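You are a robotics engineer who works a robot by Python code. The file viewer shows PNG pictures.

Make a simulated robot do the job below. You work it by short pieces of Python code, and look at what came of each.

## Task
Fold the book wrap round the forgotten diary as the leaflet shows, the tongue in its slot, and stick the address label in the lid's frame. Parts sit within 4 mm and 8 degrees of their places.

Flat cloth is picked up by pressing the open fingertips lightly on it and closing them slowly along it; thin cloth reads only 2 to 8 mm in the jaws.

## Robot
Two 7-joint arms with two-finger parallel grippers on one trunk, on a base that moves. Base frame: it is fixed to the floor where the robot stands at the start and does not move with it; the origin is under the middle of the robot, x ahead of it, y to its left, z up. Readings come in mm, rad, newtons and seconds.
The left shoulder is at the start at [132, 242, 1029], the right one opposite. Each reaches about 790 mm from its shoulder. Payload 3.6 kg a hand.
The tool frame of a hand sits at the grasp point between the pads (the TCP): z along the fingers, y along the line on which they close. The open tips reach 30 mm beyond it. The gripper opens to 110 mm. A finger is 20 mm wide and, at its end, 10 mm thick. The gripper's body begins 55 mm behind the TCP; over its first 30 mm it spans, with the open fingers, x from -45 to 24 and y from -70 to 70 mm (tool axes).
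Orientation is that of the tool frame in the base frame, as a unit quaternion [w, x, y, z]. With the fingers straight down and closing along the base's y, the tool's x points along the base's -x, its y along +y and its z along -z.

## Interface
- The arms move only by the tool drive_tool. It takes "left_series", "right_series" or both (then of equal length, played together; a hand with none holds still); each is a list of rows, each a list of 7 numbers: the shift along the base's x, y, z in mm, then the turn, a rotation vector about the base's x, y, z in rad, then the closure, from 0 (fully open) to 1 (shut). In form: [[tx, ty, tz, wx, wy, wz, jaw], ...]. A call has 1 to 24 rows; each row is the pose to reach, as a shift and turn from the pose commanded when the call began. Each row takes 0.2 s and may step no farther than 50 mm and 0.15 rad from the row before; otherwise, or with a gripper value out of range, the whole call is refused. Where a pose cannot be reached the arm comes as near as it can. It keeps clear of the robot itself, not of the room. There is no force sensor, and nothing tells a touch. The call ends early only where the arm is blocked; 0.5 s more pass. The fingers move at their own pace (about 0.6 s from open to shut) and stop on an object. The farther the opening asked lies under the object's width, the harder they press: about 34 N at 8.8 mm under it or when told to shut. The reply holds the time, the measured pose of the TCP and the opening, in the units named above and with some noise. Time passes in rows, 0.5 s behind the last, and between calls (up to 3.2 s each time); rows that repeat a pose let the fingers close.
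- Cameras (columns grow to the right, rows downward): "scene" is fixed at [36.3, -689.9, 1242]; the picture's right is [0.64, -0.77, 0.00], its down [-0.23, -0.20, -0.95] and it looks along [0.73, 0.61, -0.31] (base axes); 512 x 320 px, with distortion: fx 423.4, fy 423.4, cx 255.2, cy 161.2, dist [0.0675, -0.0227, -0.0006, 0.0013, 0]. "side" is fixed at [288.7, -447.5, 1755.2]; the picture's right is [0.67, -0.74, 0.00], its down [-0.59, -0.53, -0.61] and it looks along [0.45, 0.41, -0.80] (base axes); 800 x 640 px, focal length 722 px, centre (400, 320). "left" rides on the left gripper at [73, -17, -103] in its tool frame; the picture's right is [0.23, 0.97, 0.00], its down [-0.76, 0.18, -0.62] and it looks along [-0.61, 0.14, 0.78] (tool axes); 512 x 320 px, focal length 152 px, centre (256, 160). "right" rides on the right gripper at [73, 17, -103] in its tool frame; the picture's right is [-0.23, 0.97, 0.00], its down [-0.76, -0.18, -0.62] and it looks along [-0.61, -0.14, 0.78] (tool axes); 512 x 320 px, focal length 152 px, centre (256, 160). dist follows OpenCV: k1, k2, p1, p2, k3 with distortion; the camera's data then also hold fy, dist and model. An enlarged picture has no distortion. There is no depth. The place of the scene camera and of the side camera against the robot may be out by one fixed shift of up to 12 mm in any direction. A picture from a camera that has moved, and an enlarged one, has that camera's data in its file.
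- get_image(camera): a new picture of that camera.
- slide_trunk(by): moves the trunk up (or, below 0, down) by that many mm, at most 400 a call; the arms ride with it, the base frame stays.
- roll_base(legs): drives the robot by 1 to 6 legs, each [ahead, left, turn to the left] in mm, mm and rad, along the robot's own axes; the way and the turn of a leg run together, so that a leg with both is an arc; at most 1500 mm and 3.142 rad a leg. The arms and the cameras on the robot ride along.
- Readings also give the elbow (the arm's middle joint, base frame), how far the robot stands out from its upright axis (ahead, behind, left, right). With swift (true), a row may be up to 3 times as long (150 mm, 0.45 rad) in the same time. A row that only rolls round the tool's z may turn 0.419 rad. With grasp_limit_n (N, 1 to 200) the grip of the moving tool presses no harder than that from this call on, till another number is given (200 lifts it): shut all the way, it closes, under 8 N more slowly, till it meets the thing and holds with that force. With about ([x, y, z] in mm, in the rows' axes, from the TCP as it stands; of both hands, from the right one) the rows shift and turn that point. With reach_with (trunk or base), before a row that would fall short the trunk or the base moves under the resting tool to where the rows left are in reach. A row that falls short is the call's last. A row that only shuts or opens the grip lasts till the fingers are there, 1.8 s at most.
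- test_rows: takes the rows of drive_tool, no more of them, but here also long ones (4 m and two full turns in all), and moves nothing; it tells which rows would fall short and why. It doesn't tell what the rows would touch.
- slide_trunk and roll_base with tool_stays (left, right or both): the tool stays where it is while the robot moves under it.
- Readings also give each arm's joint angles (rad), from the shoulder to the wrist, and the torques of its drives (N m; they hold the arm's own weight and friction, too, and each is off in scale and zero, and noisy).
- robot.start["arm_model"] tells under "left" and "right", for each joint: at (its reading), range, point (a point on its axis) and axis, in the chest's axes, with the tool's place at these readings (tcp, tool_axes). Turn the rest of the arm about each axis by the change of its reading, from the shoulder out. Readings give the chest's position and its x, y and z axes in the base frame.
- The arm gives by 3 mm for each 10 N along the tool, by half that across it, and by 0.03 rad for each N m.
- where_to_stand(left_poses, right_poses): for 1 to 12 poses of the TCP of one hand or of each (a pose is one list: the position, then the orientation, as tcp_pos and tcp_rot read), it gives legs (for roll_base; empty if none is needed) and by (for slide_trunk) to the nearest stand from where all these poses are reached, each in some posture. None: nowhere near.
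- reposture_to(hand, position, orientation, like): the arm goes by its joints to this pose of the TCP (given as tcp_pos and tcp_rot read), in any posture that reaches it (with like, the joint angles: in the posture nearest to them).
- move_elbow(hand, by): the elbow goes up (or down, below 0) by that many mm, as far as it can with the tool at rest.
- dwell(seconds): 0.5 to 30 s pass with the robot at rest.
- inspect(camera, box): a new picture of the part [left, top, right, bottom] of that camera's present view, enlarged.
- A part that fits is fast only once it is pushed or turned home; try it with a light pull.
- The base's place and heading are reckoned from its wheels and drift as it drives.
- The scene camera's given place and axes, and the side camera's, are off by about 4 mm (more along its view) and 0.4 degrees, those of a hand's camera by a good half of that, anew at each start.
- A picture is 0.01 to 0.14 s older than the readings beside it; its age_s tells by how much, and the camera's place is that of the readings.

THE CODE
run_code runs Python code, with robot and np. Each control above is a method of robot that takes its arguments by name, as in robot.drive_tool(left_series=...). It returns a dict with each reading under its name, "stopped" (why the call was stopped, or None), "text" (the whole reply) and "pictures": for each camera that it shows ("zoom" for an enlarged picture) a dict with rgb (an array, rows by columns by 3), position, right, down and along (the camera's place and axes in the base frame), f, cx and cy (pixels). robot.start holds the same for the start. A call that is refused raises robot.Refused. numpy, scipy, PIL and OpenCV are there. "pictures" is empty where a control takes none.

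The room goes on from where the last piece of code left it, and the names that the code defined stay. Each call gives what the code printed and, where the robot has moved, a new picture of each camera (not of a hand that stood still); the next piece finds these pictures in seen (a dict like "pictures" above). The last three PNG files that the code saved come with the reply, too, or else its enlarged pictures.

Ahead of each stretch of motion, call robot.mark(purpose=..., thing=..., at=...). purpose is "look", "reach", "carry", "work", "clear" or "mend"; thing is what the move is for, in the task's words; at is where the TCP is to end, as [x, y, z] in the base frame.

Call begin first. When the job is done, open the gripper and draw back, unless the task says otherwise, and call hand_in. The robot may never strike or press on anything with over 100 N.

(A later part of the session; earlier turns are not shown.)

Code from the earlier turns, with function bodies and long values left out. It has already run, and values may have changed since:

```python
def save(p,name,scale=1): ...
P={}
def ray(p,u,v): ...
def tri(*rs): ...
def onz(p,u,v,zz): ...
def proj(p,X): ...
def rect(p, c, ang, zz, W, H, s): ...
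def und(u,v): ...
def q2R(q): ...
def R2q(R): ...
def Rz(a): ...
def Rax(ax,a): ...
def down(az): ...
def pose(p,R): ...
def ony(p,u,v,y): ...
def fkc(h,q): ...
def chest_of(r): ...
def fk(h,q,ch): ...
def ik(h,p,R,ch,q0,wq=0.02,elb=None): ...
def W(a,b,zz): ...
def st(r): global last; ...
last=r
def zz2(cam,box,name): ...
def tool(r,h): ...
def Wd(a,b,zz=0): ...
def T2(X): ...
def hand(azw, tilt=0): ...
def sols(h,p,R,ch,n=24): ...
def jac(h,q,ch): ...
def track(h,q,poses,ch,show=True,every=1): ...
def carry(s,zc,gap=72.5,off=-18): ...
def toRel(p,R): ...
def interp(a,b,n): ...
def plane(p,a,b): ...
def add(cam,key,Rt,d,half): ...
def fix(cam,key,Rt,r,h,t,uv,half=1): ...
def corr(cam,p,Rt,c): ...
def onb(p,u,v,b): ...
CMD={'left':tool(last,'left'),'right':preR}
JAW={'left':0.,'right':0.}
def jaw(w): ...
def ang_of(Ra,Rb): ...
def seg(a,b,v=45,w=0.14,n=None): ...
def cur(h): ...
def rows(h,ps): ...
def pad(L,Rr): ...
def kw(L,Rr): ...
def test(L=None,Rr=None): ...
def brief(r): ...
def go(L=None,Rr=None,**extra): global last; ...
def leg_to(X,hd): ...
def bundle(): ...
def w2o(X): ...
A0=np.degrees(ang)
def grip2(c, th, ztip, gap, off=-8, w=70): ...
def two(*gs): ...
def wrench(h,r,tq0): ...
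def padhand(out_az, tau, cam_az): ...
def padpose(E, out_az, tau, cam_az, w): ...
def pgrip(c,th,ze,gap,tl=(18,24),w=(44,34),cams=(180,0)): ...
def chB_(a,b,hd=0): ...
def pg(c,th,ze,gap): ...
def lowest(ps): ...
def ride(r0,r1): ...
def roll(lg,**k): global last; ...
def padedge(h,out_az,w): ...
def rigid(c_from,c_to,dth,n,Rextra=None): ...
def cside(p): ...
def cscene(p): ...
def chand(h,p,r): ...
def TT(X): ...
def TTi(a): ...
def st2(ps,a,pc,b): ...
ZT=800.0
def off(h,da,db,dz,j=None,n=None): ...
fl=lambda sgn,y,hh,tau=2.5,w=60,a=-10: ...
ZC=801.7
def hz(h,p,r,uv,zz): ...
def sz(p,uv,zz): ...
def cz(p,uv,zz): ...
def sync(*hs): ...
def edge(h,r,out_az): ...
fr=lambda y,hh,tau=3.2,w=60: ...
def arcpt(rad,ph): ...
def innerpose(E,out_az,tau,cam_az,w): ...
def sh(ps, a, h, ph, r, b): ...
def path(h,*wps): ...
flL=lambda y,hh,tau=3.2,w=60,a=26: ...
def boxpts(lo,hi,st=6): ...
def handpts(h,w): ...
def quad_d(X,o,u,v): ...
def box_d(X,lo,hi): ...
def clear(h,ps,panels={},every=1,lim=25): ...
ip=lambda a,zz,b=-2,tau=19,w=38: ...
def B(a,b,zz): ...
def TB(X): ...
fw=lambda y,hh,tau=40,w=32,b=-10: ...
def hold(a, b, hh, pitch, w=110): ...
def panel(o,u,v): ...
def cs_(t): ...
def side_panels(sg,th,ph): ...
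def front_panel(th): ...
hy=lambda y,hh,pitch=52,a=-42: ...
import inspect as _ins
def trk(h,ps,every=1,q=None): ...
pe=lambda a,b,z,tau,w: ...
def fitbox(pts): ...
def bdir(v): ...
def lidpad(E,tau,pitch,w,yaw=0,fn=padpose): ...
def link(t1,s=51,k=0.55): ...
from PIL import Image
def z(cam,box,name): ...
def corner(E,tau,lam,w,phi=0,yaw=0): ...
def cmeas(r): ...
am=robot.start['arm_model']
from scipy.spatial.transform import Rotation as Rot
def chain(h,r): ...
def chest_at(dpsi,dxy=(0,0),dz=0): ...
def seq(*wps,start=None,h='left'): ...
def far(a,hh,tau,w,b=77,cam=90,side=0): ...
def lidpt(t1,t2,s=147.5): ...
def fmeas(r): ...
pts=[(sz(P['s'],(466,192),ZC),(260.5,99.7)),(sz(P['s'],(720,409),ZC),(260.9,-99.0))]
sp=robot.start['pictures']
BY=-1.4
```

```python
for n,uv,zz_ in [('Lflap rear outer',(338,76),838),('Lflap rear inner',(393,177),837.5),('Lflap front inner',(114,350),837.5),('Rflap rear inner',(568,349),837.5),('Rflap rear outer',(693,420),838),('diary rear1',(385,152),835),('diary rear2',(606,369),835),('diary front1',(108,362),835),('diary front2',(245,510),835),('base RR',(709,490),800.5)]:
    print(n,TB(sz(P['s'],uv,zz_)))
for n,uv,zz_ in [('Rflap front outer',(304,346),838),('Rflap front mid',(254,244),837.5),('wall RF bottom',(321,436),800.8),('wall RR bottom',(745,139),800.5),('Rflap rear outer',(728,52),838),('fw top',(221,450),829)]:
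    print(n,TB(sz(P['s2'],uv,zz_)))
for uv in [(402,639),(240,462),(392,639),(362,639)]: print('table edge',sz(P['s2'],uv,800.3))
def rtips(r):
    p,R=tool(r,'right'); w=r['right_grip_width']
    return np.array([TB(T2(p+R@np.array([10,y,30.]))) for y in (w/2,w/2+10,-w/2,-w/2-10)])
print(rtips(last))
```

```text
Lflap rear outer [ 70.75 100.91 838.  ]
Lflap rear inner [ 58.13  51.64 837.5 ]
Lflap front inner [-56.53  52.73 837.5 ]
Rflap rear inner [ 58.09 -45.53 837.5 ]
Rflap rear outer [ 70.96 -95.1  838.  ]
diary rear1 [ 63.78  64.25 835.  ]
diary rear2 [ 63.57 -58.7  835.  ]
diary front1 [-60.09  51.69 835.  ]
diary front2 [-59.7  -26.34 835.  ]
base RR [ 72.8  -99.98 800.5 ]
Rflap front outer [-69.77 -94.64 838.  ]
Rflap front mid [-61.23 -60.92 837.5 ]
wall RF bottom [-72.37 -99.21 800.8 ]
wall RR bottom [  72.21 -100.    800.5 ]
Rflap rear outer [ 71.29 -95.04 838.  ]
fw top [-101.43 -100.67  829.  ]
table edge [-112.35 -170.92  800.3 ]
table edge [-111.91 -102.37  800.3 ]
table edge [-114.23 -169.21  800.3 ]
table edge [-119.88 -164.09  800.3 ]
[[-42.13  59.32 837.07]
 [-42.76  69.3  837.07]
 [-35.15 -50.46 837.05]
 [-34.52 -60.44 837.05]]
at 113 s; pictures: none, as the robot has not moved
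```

```python
def ori(lam,gam,yaw=0):
    _,R,_=padpose(B(0,0,800),90+BY+yaw,0,180+BY+yaw,30)
    return Rax(-bdir((0,1,0)),gam)@Rax(-bdir((1,0,0)),lam)@R
def tipc(a,b,hh,lam,gam,w=0,pt=(0,0,30.),yaw=0):
    R=ori(lam,gam,yaw); return W(*B(a,b,ZT+hh))-R@np.array(pt,float),R,jaw(w)
GH=16
ah=62.4+np.tan(np.radians(GH))*20   # near tip corner when the side touches the flap's edge
hook=lambda da,hh: tipc(ah+da,3,hh,0,GH,110,(10,0,30.))
ps1=path('left',hook(25,45),hook(6,19),hook(1,18))
print(len(ps1),robot.test_rows(**kw(ps1,None))['text'][:200])
q=trk('left',ps1,3)
wp=[hook(14,42),tipc(150,112,62,30,15,20),tipc(188,116,30,45,18),tipc(190,88,18,45,18)]
def behind(t1,t2,s,offs):
    a_,h_=lidpt(t1,t2,s); ph=np.radians(t1+t2); return a_+offs*np.sin(ph),h_-offs*np.cos(ph)
sw=[]
for t1,t2,s,o_,lam,gam in [(25,17,70,28,43,15),(38,27,72,20,40,12),(52,38,85,11,36,8),(64,50,100,11,33,12),(74,62,108,11,30,18),(81,70,110,11,26,22)]:
    a_,h_=behind(t1,t2,s,o_); sw.append(tipc(a_,80,h_,lam,gam)); print(round(a_),round(h_))
a_,h_=lidpt(90,89,110); sw.append(tipc(a_,78,h_+8,22,22))
ps2=seq(*wp,*sw,start=ps1[-1])
q=trk('left',ps2,2,q)
```

```text
14 every row is in reach
l 0 err 0.0 [0.82 0.3  0.   1.27 2.23 2.76 0.81] elb [-108.92  141.39 1025.84] wr [ 152.79   59.5  1118.71]
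l 3 err 0.0 [0.72 0.14 0.17 1.44 2.09 2.68 1.17] elb [-143.32  107.57  995.22] wr [ 118.57   49.51 1104.13]
l 6 err 0.0 [ 0.64 -0.06  0.3   1.57  2.01  2.48  1.59] elb [-183.37   62.19  977.04] wr [  82.34   32.58 1088.15]
l 9 err 0.0 [ 0.57 -0.23  0.36  1.67  1.98  2.24  2.07] elb [-224.19   22.57  970.72] wr [  47.02    8.43 1071.05]
l 12 err 0.0 [ 0.45 -0.36  0.37  1.73  2.01  1.99  2.46] elb [-273.92    3.72  962.23] wr [   6.38  -10.82 1033.26]
l 13 err 0.0 [ 0.43 -0.37  0.37  1.75  2.01  1.99  2.46] elb [-278.93    3.27  961.19] wr [   1.38  -10.7  1032.25]
180 44
153 82
109 118
60 133
14 122
-12 103
l 0 err 0.0 [ 0.49 -0.35  0.36  1.75  1.95  2.09  2.4 ] elb [-260.93    1.01  967.46] wr [  14.38  -11.01 1056.25]
l 2 err 0.0 [ 0.56 -0.17  0.58  1.73  2.25  2.24  2.15] elb [-218.5    46.98  963.07] wr [  50.24   99.33 1057.19]
l 4 err 0.0 [0.63 0.04 0.77 1.52 2.51 2.37 1.95] elb [-172.19  105.04  973.79] wr [  89.27  206.23 1046.03]
l 6 err 0.0 [0.79 0.16 1.   1.05 2.73 2.15 1.81] elb [-129.72  129.14 1004.82] wr [129.71 254.81 977.93]
l 8 err 0.0 [0.78 0.07 0.93 1.18 2.65 2.22 1.9 ] elb [-139.56  100.66  999.75] wr [127.13 213.34 999.33]
l 10 err 0.0 [0.69 0.07 0.77 1.43 2.57 2.48 1.94] elb [-157.88  105.99  983.81] wr [ 106.6   205.22 1047.26]
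l 12 err 0.0 [0.54 0.15 0.57 1.69 2.51 2.79 2.  ] elb [-181.53  141.21  964.57] wr [  72.14  193.96 1093.76]
l 14 err 0.0 [0.37 0.16 0.52 1.99 2.54 2.86 2.06] elb [-223.45  160.66  943.37] wr [   9.62  185.99 1113.25]
l 16 err 0.0 [0.22 0.02 0.56 2.23 2.52 2.77 2.04] elb [-281.98  141.54  924.95] wr [ -57.05  177.79 1103.58]
l 18 err 0.0 [ 0.1  -0.27  0.62  2.34  2.49  2.46  1.99] elb [-354.02   76.12  926.68] wr [-112.24  157.61 1063.52]
l 19 err 0.0 [ 0.07 -0.39  0.66  2.33  2.51  2.3   1.98] elb [-376.8    48.98  935.82] wr [-126.25  149.89 1040.05]
at 113 s; pictures: scene, side
```

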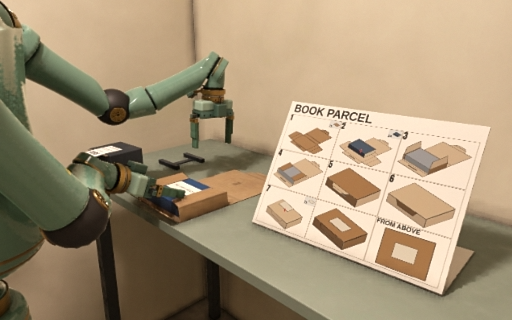

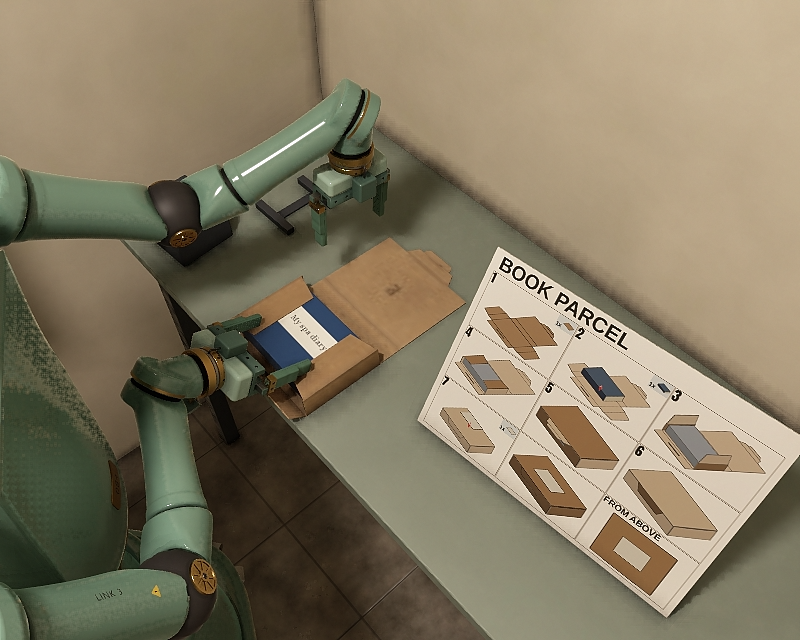

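```python
lg=leg_to(np.array([-561,-49,0.]),-12); print(lg)
robot.mark(purpose='mend',thing='the book wrap',at=list(map(float,hook(1,18)[0])))
r=roll(lg,tool_stays='right')
print(last['text'][-120:])
print(rtips(last)); print(CMD['left'][0],last['left_tcp_pos'],CMD['right'][0],last['right_tcp_pos'])
P['s']=zz2('side',[210,230,490,454],'b.png')
```

```text
[-666.5478515196834, -435.9239564844855, 0.32056048976068047]
None [194.3, 119.6, -0.523] [-516.04  -47.81    0.  ] -24.32850591989667
left tcp [134.91  69.2  933.6 ] dev [-15.11   7.19  -0.09] rot dev 1.0 w 107.7 [ 0.86  0.35 -0.04  1.2   2.28  2.76  0.68] elb [-115.98  151.45 1038.8 ]
right tcp [-78.49  -8.54 859.  ] dev [ 3.2   1.34 -0.44] rot dev 0.4 w 110.0 [ 0.64 -0.22 -1.58  1.32 -0.21 -1.33  1.77] elb [-383.06 -269.12  974.9 ]
 1235.7]
chest axes: [[0.8615, -0.4962, -0.1077], [0.4991, 0.8665, -0.0001], [0.0933, -0.0537, 0.9942]]
cut short: leg 1
[[-42.11  59.6  837.49]
 [-42.72  69.58 837.5 ]
 [-35.32 -50.19 837.36]
 [-34.7  -60.17 837.35]]
[867.93 163.46 933.69] [853.6, 172.1, 933.6] [630.29 114.68 859.44] [633.6, 115.7, 859.0]
at 114 s; pictures: scene, left, side, b.png
```

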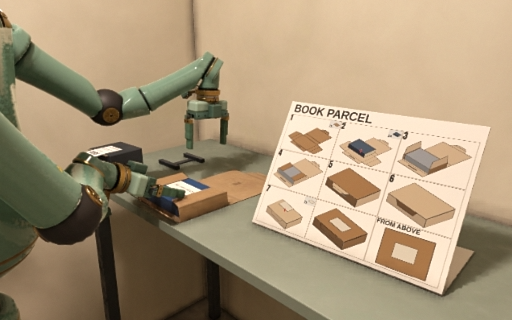

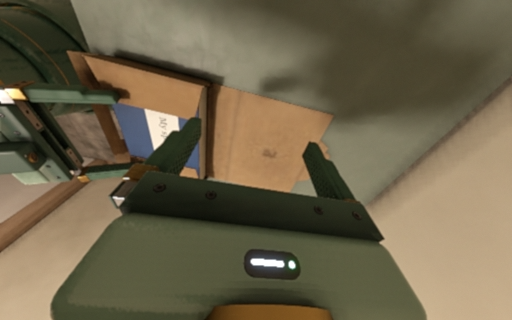

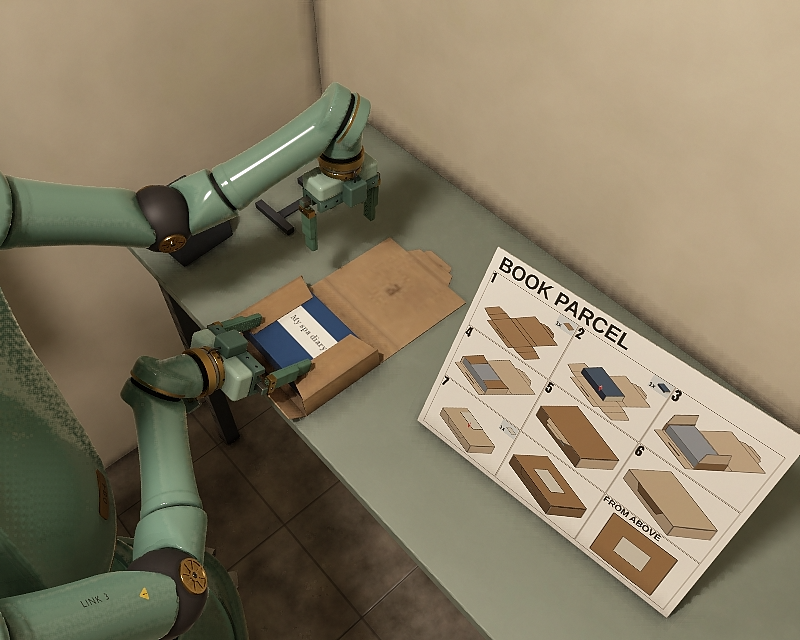

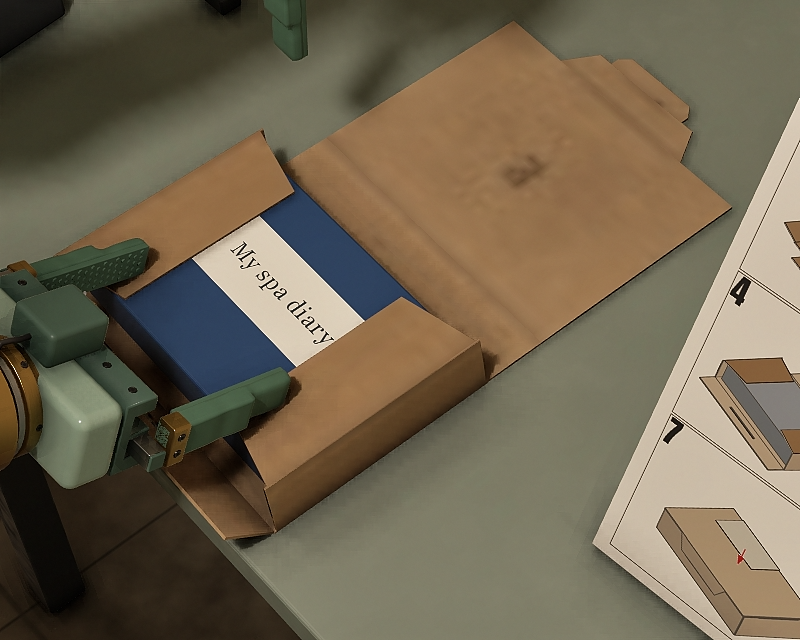

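```python
sync('left')
x,y,hd=last['robot x, y, heading']
tgt=W(-561,-49,0); dh=np.radians(-12+A0)-hd
print(tgt,(x,y,hd),np.degrees(dh))
print(leg_to(tgt[:2],-12+A0))
d=tgt[:2]-np.array([x,y]); m=hd+dh/2
print(np.array([[np.cos(m),np.sin(m)],[-np.sin(m),np.cos(m)]])@d, dh)
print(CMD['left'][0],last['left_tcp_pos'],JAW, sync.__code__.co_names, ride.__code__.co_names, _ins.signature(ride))
```

```text
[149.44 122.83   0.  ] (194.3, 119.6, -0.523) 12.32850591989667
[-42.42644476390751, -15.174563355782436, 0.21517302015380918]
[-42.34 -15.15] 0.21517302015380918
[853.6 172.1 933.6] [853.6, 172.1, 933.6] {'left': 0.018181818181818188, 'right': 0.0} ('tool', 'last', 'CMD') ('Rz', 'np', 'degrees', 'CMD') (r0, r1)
at 114 s; pictures: none, as the robot has not moved
```

```python
lg=leg_to(tgt[:2],-12+A0)
assert abs(lg[0])<60 and abs(lg[1])<30
r=roll(lg,tool_stays='right'); sync('left')
print(last['text'][-120:])
print(rtips(last)); print(CMD['right'][0],last['right_tcp_pos'],last['right_joint torques'])
P['s']=zz2('side',[210,230,490,454],'b.png')
```

```text
None [151.3, 124.0, -0.3] [-559.27  -47.66    0.  ] -11.55154708847931
left tcp [ 48.71 206.49 933.4 ] dev [-86.2 137.3  -0.2] rot dev 13.2 w 107.7 [ 0.86  0.35 -0.04  1.2   2.28  2.75  0.69] elb [-215.62  234.47 1038.3 ]
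right tcp [-77.89  -7.48 859.4 ] dev [ 3.79  2.41 -0.04] rot dev 0.6 w 110.0 [ 0.67 -0.1  -1.43  1.33 -0.19 -1.36  1.8 ] elb [-376.58 -273.7   977.  ]
sition: [186.6, 109.8, 1236.1]
chest axes: [[0.9487, -0.2973, -0.1076], [0.299, 0.9542, 0.0], [0.1026, -0.0321, 0.9942]]
[[-41.91  60.82 837.93]
 [-42.6   70.8  837.95]
 [-34.32 -48.91 837.79]
 [-33.63 -58.89 837.77]]
[630.29 114.68 859.44] [634.3, 116.7, 859.4] [8.92, -7.24, 3.96, 3.07, -0.52, -0.16, 0.14]
at 117 s; pictures: scene, left, side, b.png
```

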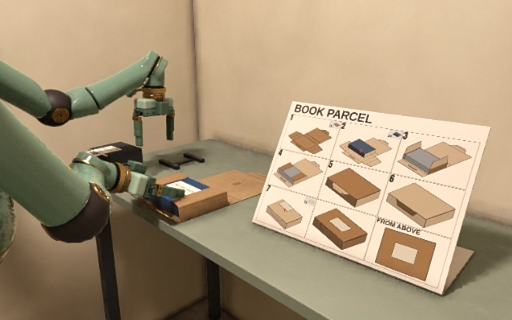

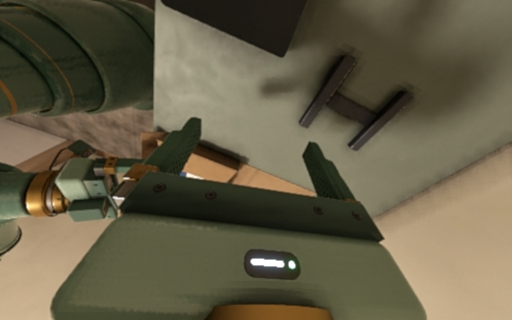

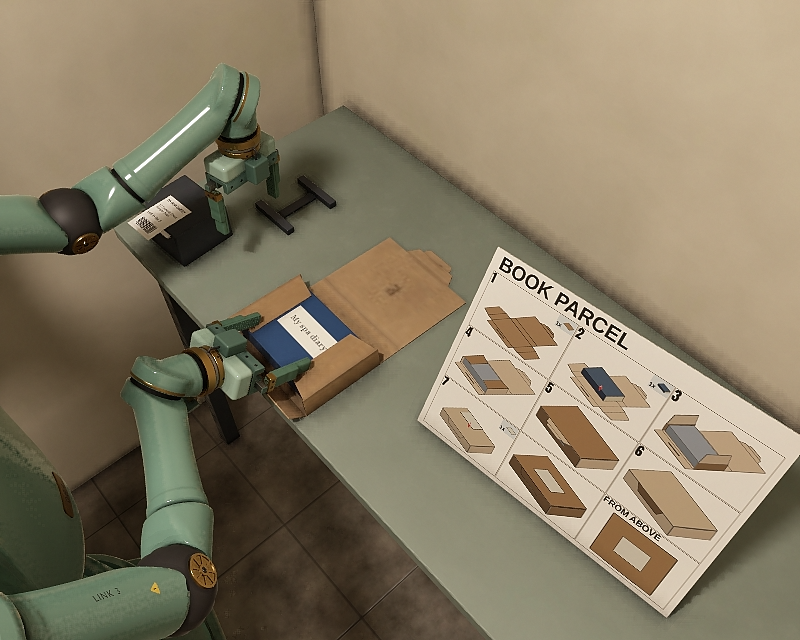

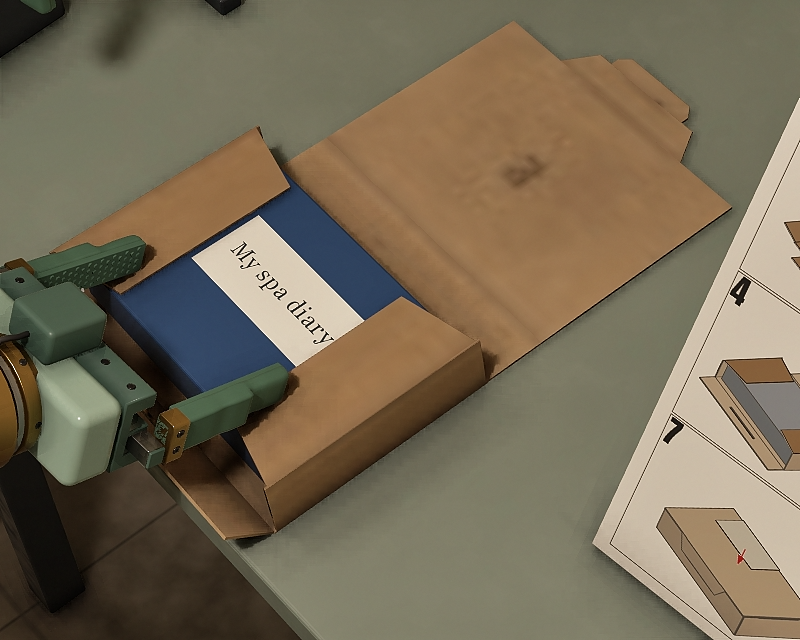

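```python
P['s']=zz2('side',[230,290,350,386],'a.png')
P['r']=zz2('right',[106,50,406,238],'b.png')
P['l']=zz2('left',[0,0,512,320],'c.png')
```

```text
at 117 s; pictures: a.png, b.png, c.png
```

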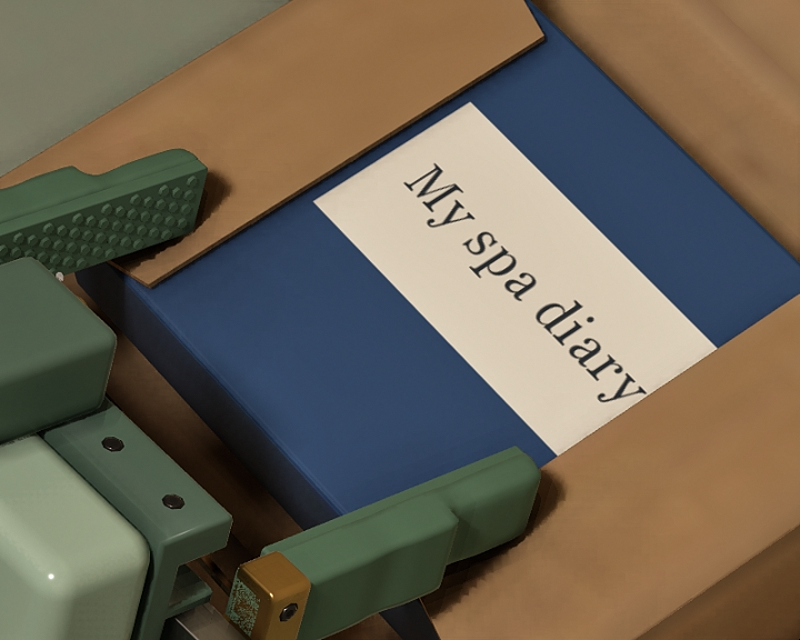

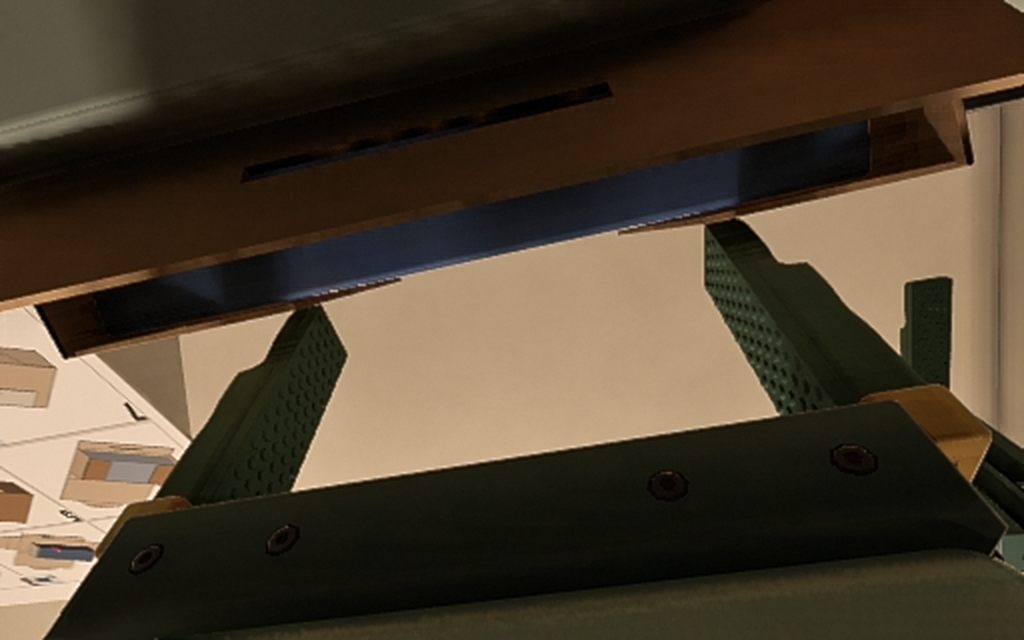

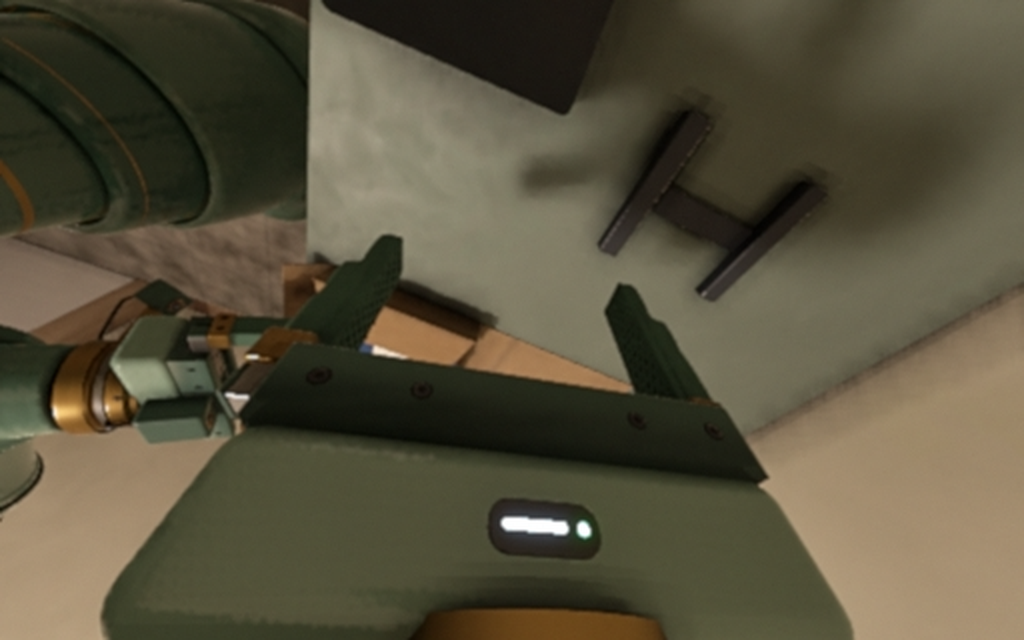

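```python
for n,uv,zz_ in [('Lpad low corner',(193,231),837.9),('Lpad top corner',(207,168),856),('Rpad top corner',(516,447),855.9),('Lflap front inner',(150,285),838),('Lflap rear inner',(545,39),838),('Rflap edge',(557,455),838),('Rflap edge2',(799,296),838)]:
    print(n,TB(sz(P['s'],uv,zz_)))
p,R=tool(last,'right')
for x,y in ((10,55),(-10,55),(-10,-55)): print(TB(T2(p+R@np.array([x,y,30.]))))
# left hand camera against the wrap
print(TB(hz('left',P['l'],last,(490,328),ZC)),TB(hz('left',P['l'],last,(630,390),ZC)), hz('left',P['l'],last,(310,10),800.3),hz('left',P['l'],last,(307,250),800.3))
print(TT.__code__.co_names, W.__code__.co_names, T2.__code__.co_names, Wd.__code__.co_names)
```

```text
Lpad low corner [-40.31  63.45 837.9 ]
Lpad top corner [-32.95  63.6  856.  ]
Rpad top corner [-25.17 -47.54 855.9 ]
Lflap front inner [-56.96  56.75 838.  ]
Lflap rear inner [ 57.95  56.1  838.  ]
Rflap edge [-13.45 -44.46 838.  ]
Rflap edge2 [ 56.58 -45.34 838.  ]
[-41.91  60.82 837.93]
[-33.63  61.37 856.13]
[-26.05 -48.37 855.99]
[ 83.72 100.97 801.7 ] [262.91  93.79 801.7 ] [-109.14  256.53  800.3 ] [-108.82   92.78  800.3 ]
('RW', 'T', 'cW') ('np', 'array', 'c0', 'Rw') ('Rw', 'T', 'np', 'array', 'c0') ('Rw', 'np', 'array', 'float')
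at 117 s; pictures: none, as the robot has not moved
```

```python
sync('right')
def rhold(a,b,hh,pitch=65,w=110,yaw=0):
    R=ori(0,pitch,yaw); return W(*B(a,b,ZT+hh))-R@np.array([10,0,30.]),R,jaw(w)
pr_=rhold(-49.5,-0.5,37.3); print(np.round(pr_[1]-CMD['right'][1],2), pr_[0]-CMD['right'][0])
hook=lambda da,hh,b=0: tipc(ah+da,b,hh,0,GH,110,(10,0,30.))
ps1=path('left',hook(20,56,15),hook(10,34),hook(6,18))
pr=path('right',(*pr_,6))
print(len(ps1),robot.test_rows(**kw(ps1,None))['text'][:200])
q=trk('left',ps1,3)
clear('left',ps1,{'lf':panel((-70,50,838),(140,0,0),(0,54,0)),'rf':panel((-70,-45,838),(140,0,0),(0,-54,0))},lim=15)
```

```text
[[ 0.    0.06 -0.01]
 [ 0.03 -0.01 -0.06]
 [ 0.    0.   -0.  ]] [-11.76  -3.42  -0.36]
14 left hand would fall short: row 13, 14 (row 13: the arm would meet the other arm; short by 26.0 mm and 0.0 rad; another posture of the arm reaches the last pose; with reach_with the robot looks for a 
l 0 err 0.0 [ 0.86  0.3  -0.03  1.21  2.29  2.68  0.66] elb [-216.39  218.19 1035.39] wr [  59.52  192.96 1119.37]
l 3 err 0.0 [0.83 0.08 0.15 1.25 2.17 2.52 1.11] elb [-226.41  157.34 1020.11] wr [  49.46  149.88 1107.61]
l 6 err 0.0 [ 0.82 -0.13  0.28  1.28  2.11  2.27  1.62] elb [-241.64   98.35 1017.25] wr [  37.38   99.86 1094.46]
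l 9 err 0.0 [ 0.82 -0.29  0.34  1.24  2.08  2.    2.18] elb [-257.58   51.7  1023.64] wr [  26.21   42.61 1080.19]
l 12 err 0.0 [ 0.79 -0.4   0.34  1.15  2.06  1.75  2.65] elb [-276.     22.79 1026.04] wr [  10.31  -13.92 1048.26]
l 13 err 0.0 [ 0.77 -0.4   0.35  1.14  2.08  1.7   2.68] elb [-280.52   23.96 1021.41] wr [   6.31  -13.83 1032.27]
Traceback (most recent call last):
  File "code120", line 10, in <module>
    clear('left',ps1,{'lf':panel((-70,50,838),(140,0,0),(0,54,0)),'rf':panel((-70,-45,838),(140,0,0),(0,-54,0))},lim=15)
    ~~~~~^^^^^^^^^^^^^^^^^^^^^^^^^^^^^^^^^^^^^^^^^^^^^^^^^^^^^^^^^^^^^^^^^^^^^^^^^^^^^^^^^^^^^^^^^^^^^^^^^^^^^^^^^^^^^^^
  File "code64", line 30, in clear
    for k,qs in panels.items(): ds[k]=min(quad_d(Y,*q) for q in qs)
                                      ~~~^^^^^^^^^^^^^^^^^^^^^^^^^^
  File "code64", line 30, in <genexpr>
    for k,qs in panels.items(): ds[k]=min(quad_d(Y,*q) for q in qs)
                                          ~~~~~~^^^^^^
  File "code64", line 16, in quad_d
    return np.linalg.norm(Y-np.outer(np.clip(Y@u,0,lu),u)-np.outer(np.clip(Y@v,0,lv),v),axis=1).min()
                                             ~^~
ValueError: matmul: Input operand 1 does not have enough dimensions (has 0, gufunc core with signature (n?,k),(k,m?)->(n?,m?) requires 1)
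at 117 s; pictures: scene, side
```

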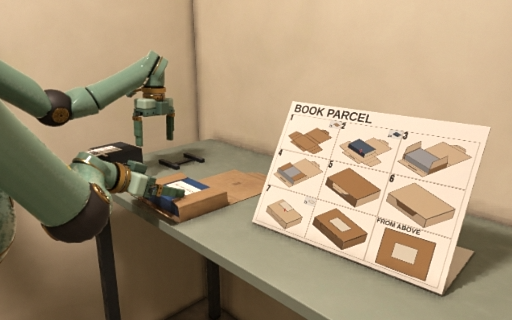

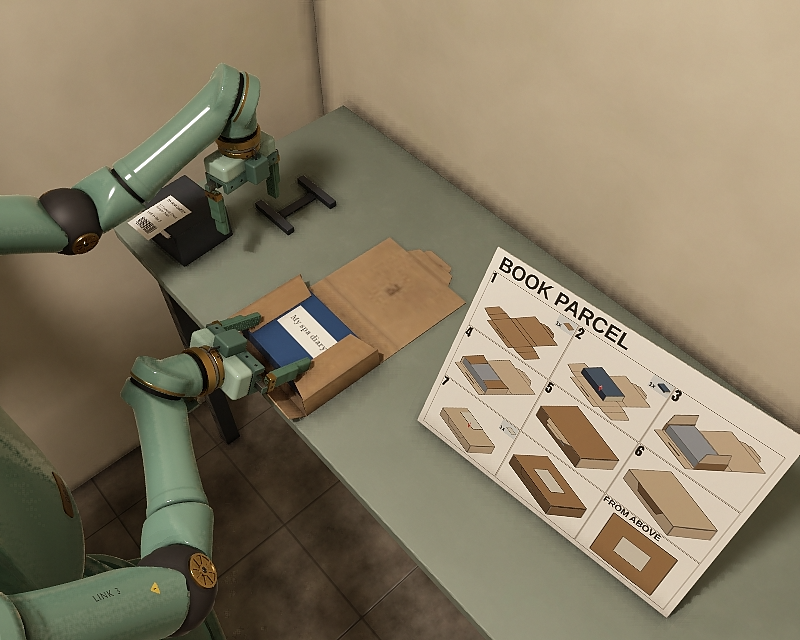

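```python
pr=path('right',(*rhold(-38.5,-1,37.3),2),(*rhold(-39.5,-1,32.0),1),(*rhold(-50.5,-1,32.0),2))
print(len(pr),robot.test_rows(**kw(None,pr))['text'][:200])
robot.mark(purpose='work',thing='the book wrap',at=list(map(float,pr[-1][0])))
r=go(None,pr)
print(rtips(last),last['right_joint torques'])
P['s']=zz2('side',[210,230,490,454],'b.png')
P['s2']=zz2('side',[230,290,350,386],'a.png')
```

```text
5 every row is in reach
left tcp [ 48.4  206.56 933.4 ] dev [-0.31  0.07  0.  ] rot dev 13.2 w 107.7 [ 0.86  0.35 -0.04  1.2   2.28  2.75  0.69] elb [-215.62  234.47 1038.3 ]
right tcp [-90.78 -11.26 858.6 ] dev [-0.51  1.24  4.86] rot dev 1.3 w 110.0 [ 0.61 -0.11 -1.41  1.35 -0.24 -1.43  1.84] elb [-389.29 -267.12  965.9 ]
[[-51.15  55.45 837.31]
 [-51.25  65.45 837.31]
 [-50.04 -54.54 837.38]
 [-49.93 -64.54 837.38]] [3.94, -4.11, 2.56, 1.21, 0.86, 0.1, 0.2]
at 118 s; pictures: scene, right, side, b.png, a.png
```

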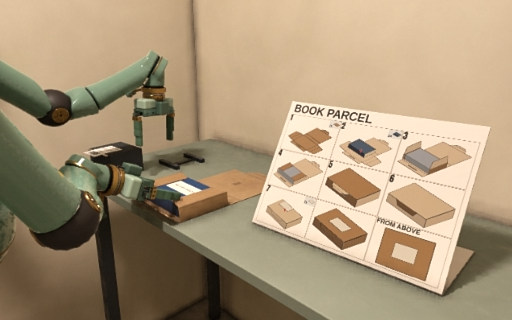

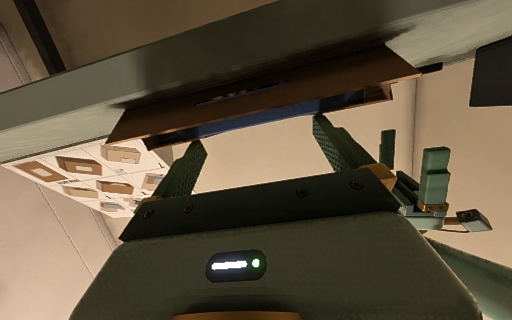

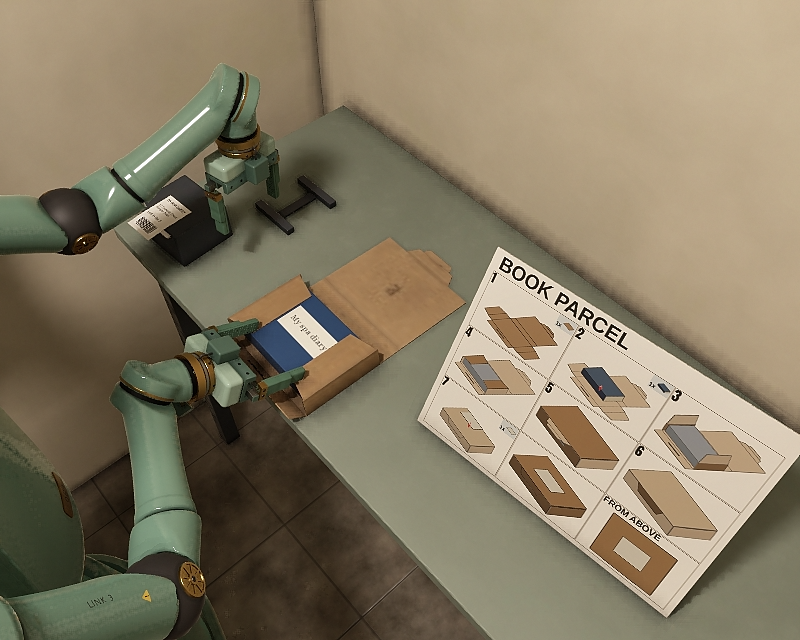

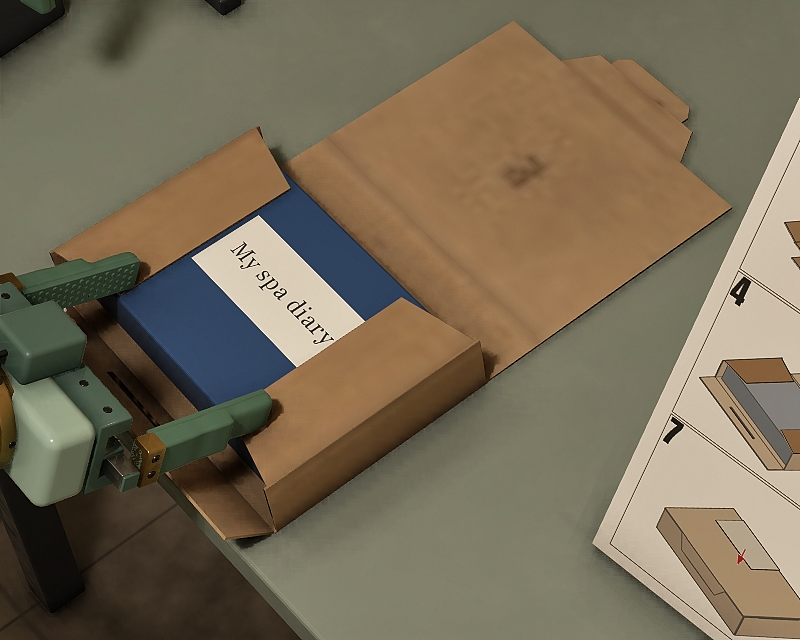

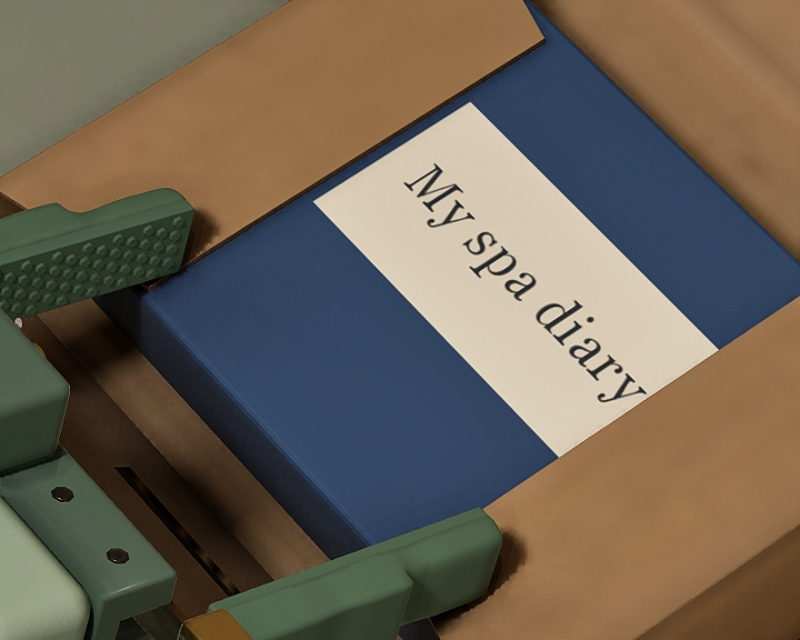

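```python
CMD['left']=tuple(tool(last,'left'))
def tr(psL,psR=None):
    return robot.test_rows(**kw(psL,psR))['text'][:260]
for GH_,b_ in ((16,0),(10,0),(25,0)):
    ah_=62.4+np.tan(np.radians(GH_))*20
    hk=lambda da,hh,b=b_: tipc(ah_+da,b,hh,0,GH_,110,(10,0,30.))
    ps1=path('left',hk(20,56,15),hk(10,34),hk(6,18)); print(GH_,len(ps1),tr(ps1))
for lam,b_ in ((30,0),(40,0),(30,20)):
    ps1=path('left',tipc(95,b_+15,55,lam,10,0),tipc(82,b_,16,lam,10,0),tipc(74,b_,16,lam,10,0),tipc(12,b_,16,lam,10,0)); print('lean',lam,b_,len(ps1),tr(ps1)); trk('left',ps1,30)
```

```text
16 12 every row is in reach
10 12 every row is in reach
25 13 every row is in reach
lean 30 0 14 every row is in reach
l 0 err 0.0 [0.88 0.27 0.04 1.15 2.24 2.72 0.81] elb [-211.88  210.61 1039.74] wr [  67.03  201.85 1116.9 ]
l 13 err 0.0 [ 0.6  -0.39  0.55  1.47  2.42  2.08  2.18] elb [-318.25   38.8   986.99] wr [ -35.18   97.22 1003.62]
lean 40 0 15 every row is in reach
l 0 err 0.0 [0.89 0.28 0.03 1.13 2.26 2.72 0.79] elb [-210.77  213.12 1041.62] wr [  68.71  205.41 1116.82]
l 14 err 0.0 [ 0.65 -0.38  0.71  1.4   2.49  2.14  2.03] elb [-306.8    42.32  991.73] wr [-30.6  128.54 981.95]
lean 30 20 14 every row is in reach
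l 0 err 0.0 [0.88 0.27 0.04 1.15 2.25 2.72 0.81] elb [-211.9   211.65 1039.9 ] wr [  67.08  203.84 1116.88]
l 13 err 0.0 [ 0.63 -0.39  0.63  1.48  2.36  2.12  2.09] elb [-313.07   38.88  989.89] wr [ -34.69  117.22 1003.62]
at 118 s; pictures: scene, side
```

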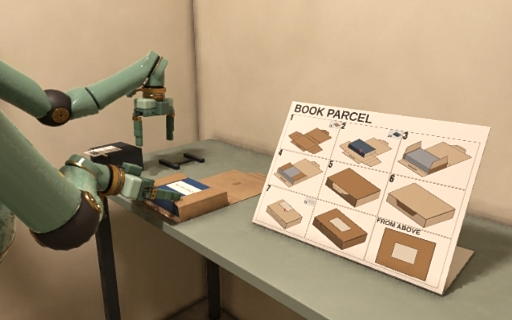

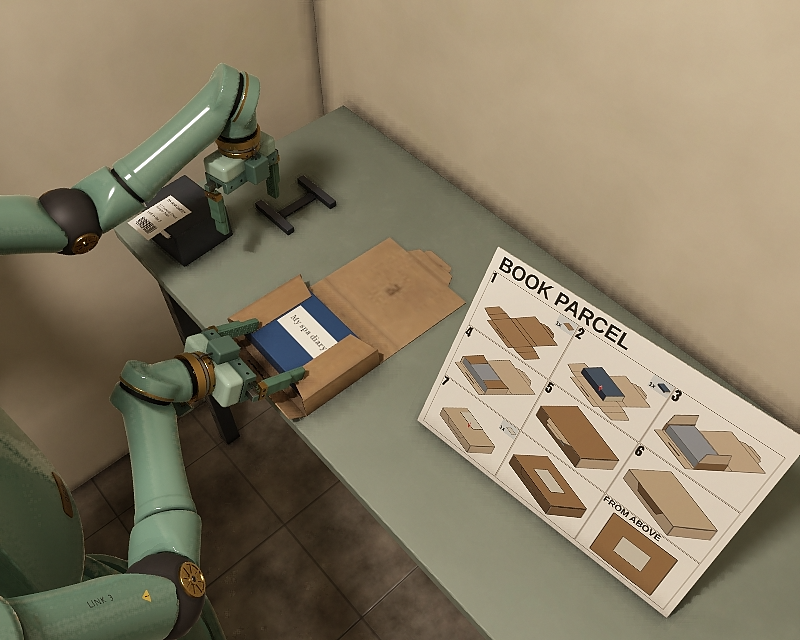

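```python
hook=lambda da,hh,b=3.5: tipc(ah+da,b,hh,0,GH,110,(10,0,30.))
ps1=path('left',hook(20,58,18),hook(11,36),hook(5,18))
pr=path('right',rhold(-49.5,0,36.8))
full=ps1+seq(hook(-66,18),start=ps1[-1])
prf=pr*len(ps1)+seq(rhold(-49.5-62,0,36.8),start=pr[-1]); print(len(full),len(prf))
print(tr(full,prf))
lfp={'fl':[panel((-70,50,838),(140,0,0),(0,54,0)),panel((-70,-45,838),(140,0,0),(0,-54,0))]}
clear('left',ps1,lfp,lim=15)
```

```text
14 14
left hand would fall short: row 10, 11, 12, 13, 14 (row 10: the arm would meet the other arm; short by 18.0 mm and 0.122 rad; another posture of the arm reaches the last pose; with reach_with the robot looks for a place from which the rows are in reach)
0 [ 50.87 186.16 929.02] 
1 [ 53.34 165.75 924.64] 
2 [ 55.81 145.35 920.26] 
3 [ 58.28 124.94 915.88] 
4 [ 60.75 104.54 911.5 ] 
5 [ 63.21  84.13 907.12] 
6 [ 65.68  63.73 902.74] 
7 [ 68.15  43.32 898.36] 
8 [ 70.62  22.91 893.97] 
9 [ 73.09   2.51 889.59] 
10 [ 63.74 -11.77 867.59] f+/fl 8 f-/fl 8
11 [ 57.74 -11.62 849.59] f+/diary 7 f+/fl 1 f-/diary 5 f-/fl 1
at 118 s; pictures: scene, side
```

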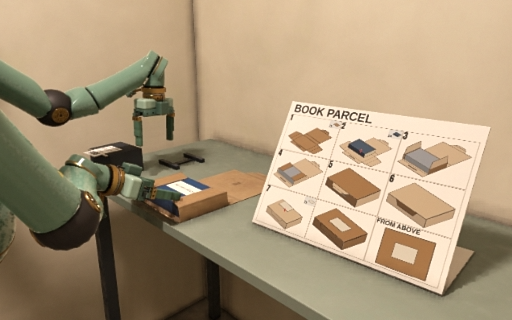

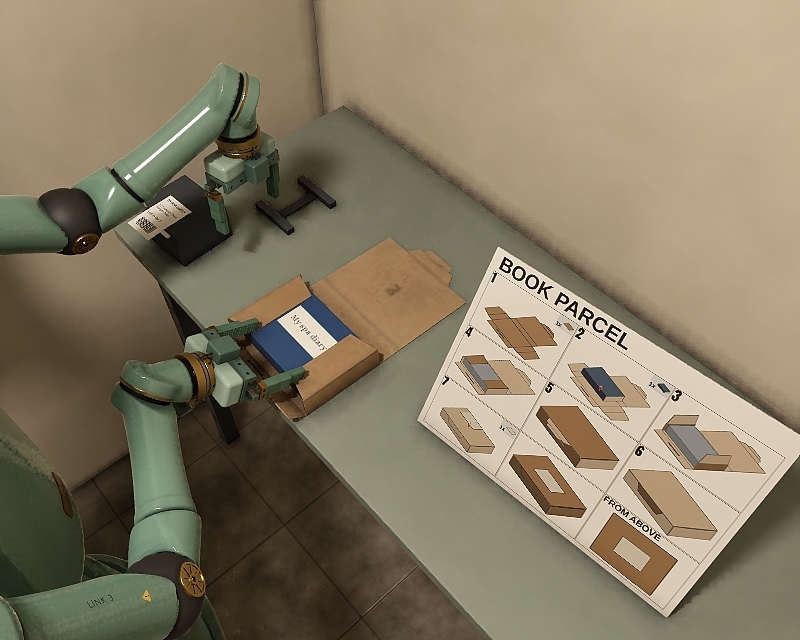

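```python
from scipy.optimize import least_squares
def fkq(h,q,ch):
    m=am[h]; pc,Rc=ch; Racc=np.eye(3); t=np.zeros(3); pts=[]
    for i in range(7):
        ax=Racc@np.array(m['axis'][i]); pt=Racc@np.array(m['point'][i])+t; pts.append(pc+Rc@pt)
        Q=Rot.from_rotvec(ax/np.linalg.norm(ax)*(q[i]-m['at'][i])).as_matrix(); Racc=Q@Racc; t=Q@(t-pt)+pt
    return pc+Rc@(Racc@np.array(m['tcp'])+t), Rc@Racc@np.array(m['tool_axes']).T, pts
def ikq(h,p,R,q0,ch,fix=None):
    lo,hi=np.array(am[h]['range']).T
    def f(q):
        pp,RR,_=fkq(h,q,ch); e=[*(pp-p),*(200*Rot.from_matrix(RR@R.T).as_rotvec())]
        if fix: e.append(300*(q[fix[0]]-fix[1]))
        return np.array(e+list(0.05*(q-q0)))
    s=least_squares(f,np.clip(q0,lo+1e-3,hi-1e-3),bounds=(lo,hi)); return s.x,np.linalg.norm(s.fun[:7])
ch=(np.array(last['chest position']),np.array(last['chest axes']).T)
qL=np.array(last['left_joint angles']); pp,RR,pts=fkq('left',qL,ch); print(pp,last['left_tcp_pos'],np.round(RR-tool(last,'left')[1],2).max(),pts[3],last['left_elbow'])
for pose in (hook(5,18),hook(-66,18)):
    q=np.array([0.77,-0.4,0.35,1.14,2.08,1.7,2.68])
    for j3 in (0.5,0.3,0.1,-0.1,-0.3,-0.6,-0.9,-1.2):
        q,e=ikq('left',pose[0],pose[1],q,ch,(2,j3)); print(j3,round(e,1),np.round(q,2),np.round(T2(fkq('left',q,ch)[2][3])))
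print([np.round(T2(x)) for x in fkq('right',np.array(last['right_joint angles']),ch)[2]])
```

```text
[779.21 317.84 934.7 ] [781.0, 317.3, 933.4] 0.0 [ 520.29  368.79 1039.68] [521.0, 371.0, 1038.3]
0.5 15.8 [ 0.85 -0.4   0.48  1.05  2.05  1.67  2.64] [-265.   23. 1036.]
0.3 0.0 [ 0.76 -0.37  0.3   1.15  2.12  1.73  2.69] [-281.   32. 1016.]
0.1 0.0 [ 0.73 -0.25  0.1   1.15  2.26  1.79  2.77] [-274.   60. 1005.]
-0.1 0.0 [ 0.73 -0.13 -0.1   1.15  2.43  1.84  2.88] [-264.   90. 1000.]
-0.3 1.7 [ 0.76 -0.01 -0.3   1.15  2.61  1.85  3.  ] [-251.  120. 1002.]
-0.6 34.0 [ 0.87  0.12 -0.56  1.1   2.86  1.91  3.  ] [-222.  150. 1026.]
-0.9 71.3 [ 0.97  0.16 -0.79  1.07  2.86  2.04  3.  ] [-205.  151. 1047.]
-1.2 111.7 [ 1.07  0.17 -1.03  1.06  2.86  2.18  3.  ] [-191.  147. 1068.]
0.5 56.2 [ 0.68 -0.4   0.42  1.33  2.09  1.94  2.41] [-302.   29. 1003.]
0.3 26.9 [ 0.56 -0.4   0.25  1.46  2.09  1.93  2.5 ] [-330.   31.  986.]
0.1 0.0 [ 0.49 -0.37  0.1   1.52  2.08  1.94  2.61] [-345.   39.  974.]
-0.1 0.0 [ 0.49 -0.2  -0.1   1.52  2.23  2.03  2.74] [-331.   84.  961.]
-0.3 0.0 [ 0.52 -0.02 -0.3   1.52  2.42  2.06  2.92] [-310.  129.  960.]
-0.6 27.8 [ 0.65  0.15 -0.56  1.49  2.59  2.17  3.  ] [-271.  169.  981.]
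-0.9 66.2 [ 0.82  0.23 -0.81  1.42  2.71  2.29  3.  ] [-233.  181. 1013.]
-1.2 103.4 [ 1.    0.25 -1.06  1.32  2.86  2.35  3.  ] [-201.  177. 1051.]
[array([-540., -232., 1234.]), array([-554., -299., 1234.]), array([-507., -298., 1153.]), array([-391., -268.,  968.]), array([-342., -189.,  941.]), array([-266.,   -9.,  936.]), array([-215.,  -10.,  914.])]
at 118 s; pictures: none, as the robot has not moved
```

```python
for PT in (75,80):
    pr=path('right',(*rhold(-49.5,0,36.8,PT),4))
    prf=pr+[pr[-1]]*(len(ps1)-len(pr))+seq(rhold(-49.5-62,0,36.8,PT),start=pr[-1])
    print(PT,len(full),len(prf),tr(full,prf)); trk('right',prf,20)
clear('right',pr,{'fw':front_panel(43)},lim=30)
```

```text
75 14 14 every row is in reach
r 0 err 0.0 [ 0.61 -0.12 -1.42  1.31 -0.28 -1.42  1.88] elb [-391.38 -265.75  968.11] wr [-266.39   -7.96  926.59]
r 13 err 0.0 [ 0.48 -0.06 -1.51  1.43 -0.49 -1.54  2.01] elb [-430.67 -276.31  946.8 ] wr [-338.16   -5.46  903.41]
80 14 14 every row is in reach
r 0 err 0.0 [ 0.61 -0.12 -1.43  1.3  -0.31 -1.42  1.9 ] elb [-391.97 -265.65  967.77] wr [-268.29   -7.91  922.15]
r 13 err 0.0 [ 0.48 -0.06 -1.54  1.37 -0.59 -1.55  2.1 ] elb [-431.82 -273.93  946.5 ] wr [-343.17   -5.33  884.86]
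0 [-91.22 -12.23 853.27] f+/diary 0 f+/fw 24 f-/diary 0 f-/fw 24
1 [-92.18 -11.96 852.8 ] f+/diary 0 f+/fw 22 f-/diary 0 f-/fw 22
2 [-93.13 -11.68 852.33] f+/diary 0 f+/fw 20 f-/diary 0 f-/fw 20
3 [-94.08 -11.41 851.86] f+/diary 2 f+/fw 18 f-/diary 2 f-/fw 18
at 118 s; pictures: scene, side
```

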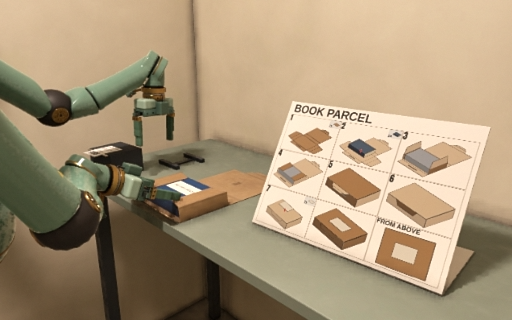

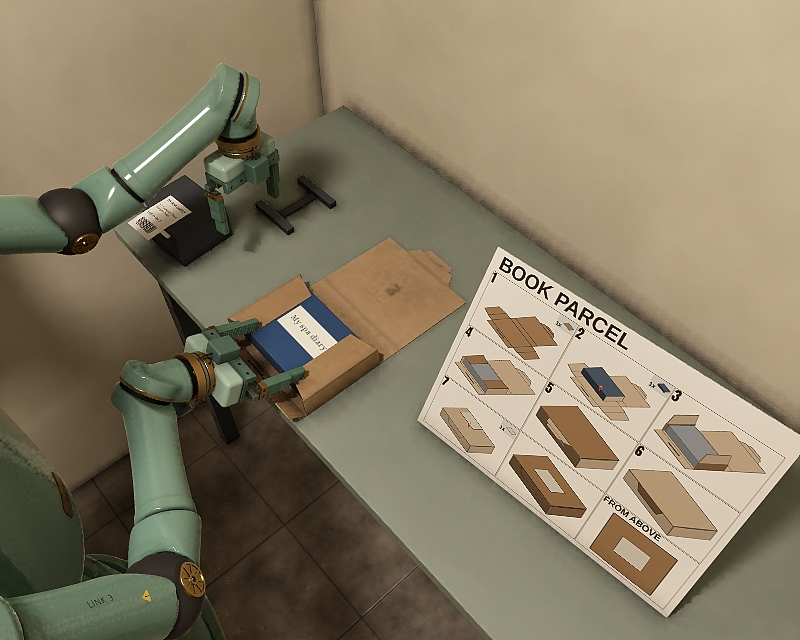

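```python
PT=75
pr=path('right',(*rhold(-48,0.5,36.5,PT),5))
robot.mark(purpose='reach',thing='the book wrap',at=list(map(float,ps1[-1][0])))
r=go(ps1,pr)
def ltips(r):
    p,R=tool(r,'left'); w=r['left_grip_width']
    return np.array([TB(T2(p+R@np.array([10,y,30.]))) for y in (w/2+10,-w/2-10)])
print(rtips(last),ltips(last),last['right_joint torques'])
P['l']=zz2('left',[0,0,512,320],'a.png')
P['s']=zz2('side',[210,230,430,406],'b.png')
```

```text
left tcp [ 57.92 -11.05 850.5 ] dev [0.18 0.57 0.91] rot dev 0.4 w 107.7 [ 0.74 -0.31  0.2   1.16  2.17  1.77  2.72] elb [-277.55   45.47 1008.9 ]
right tcp [-92.16 -10.49 855.9 ] dev [-1.    0.49  1.98] rot dev 0.5 w 110.0 [ 0.6  -0.13 -1.47  1.25 -0.46 -1.41  2.01] elb [-394.26 -261.58  965.3 ]
[[-49.24  56.11 838.6 ]
 [-49.3   66.11 838.59]
 [-48.59 -53.89 838.68]
 [-48.53 -63.89 838.69]] [[ 73.1   68.06 819.2 ]
 [ 73.63 -59.63 818.61]] [7.89, -6.83, 3.62, 3.22, -0.59, -0.36, 0.15]
at 121 s; pictures: scene, right, left, side, a.png, b.png
```

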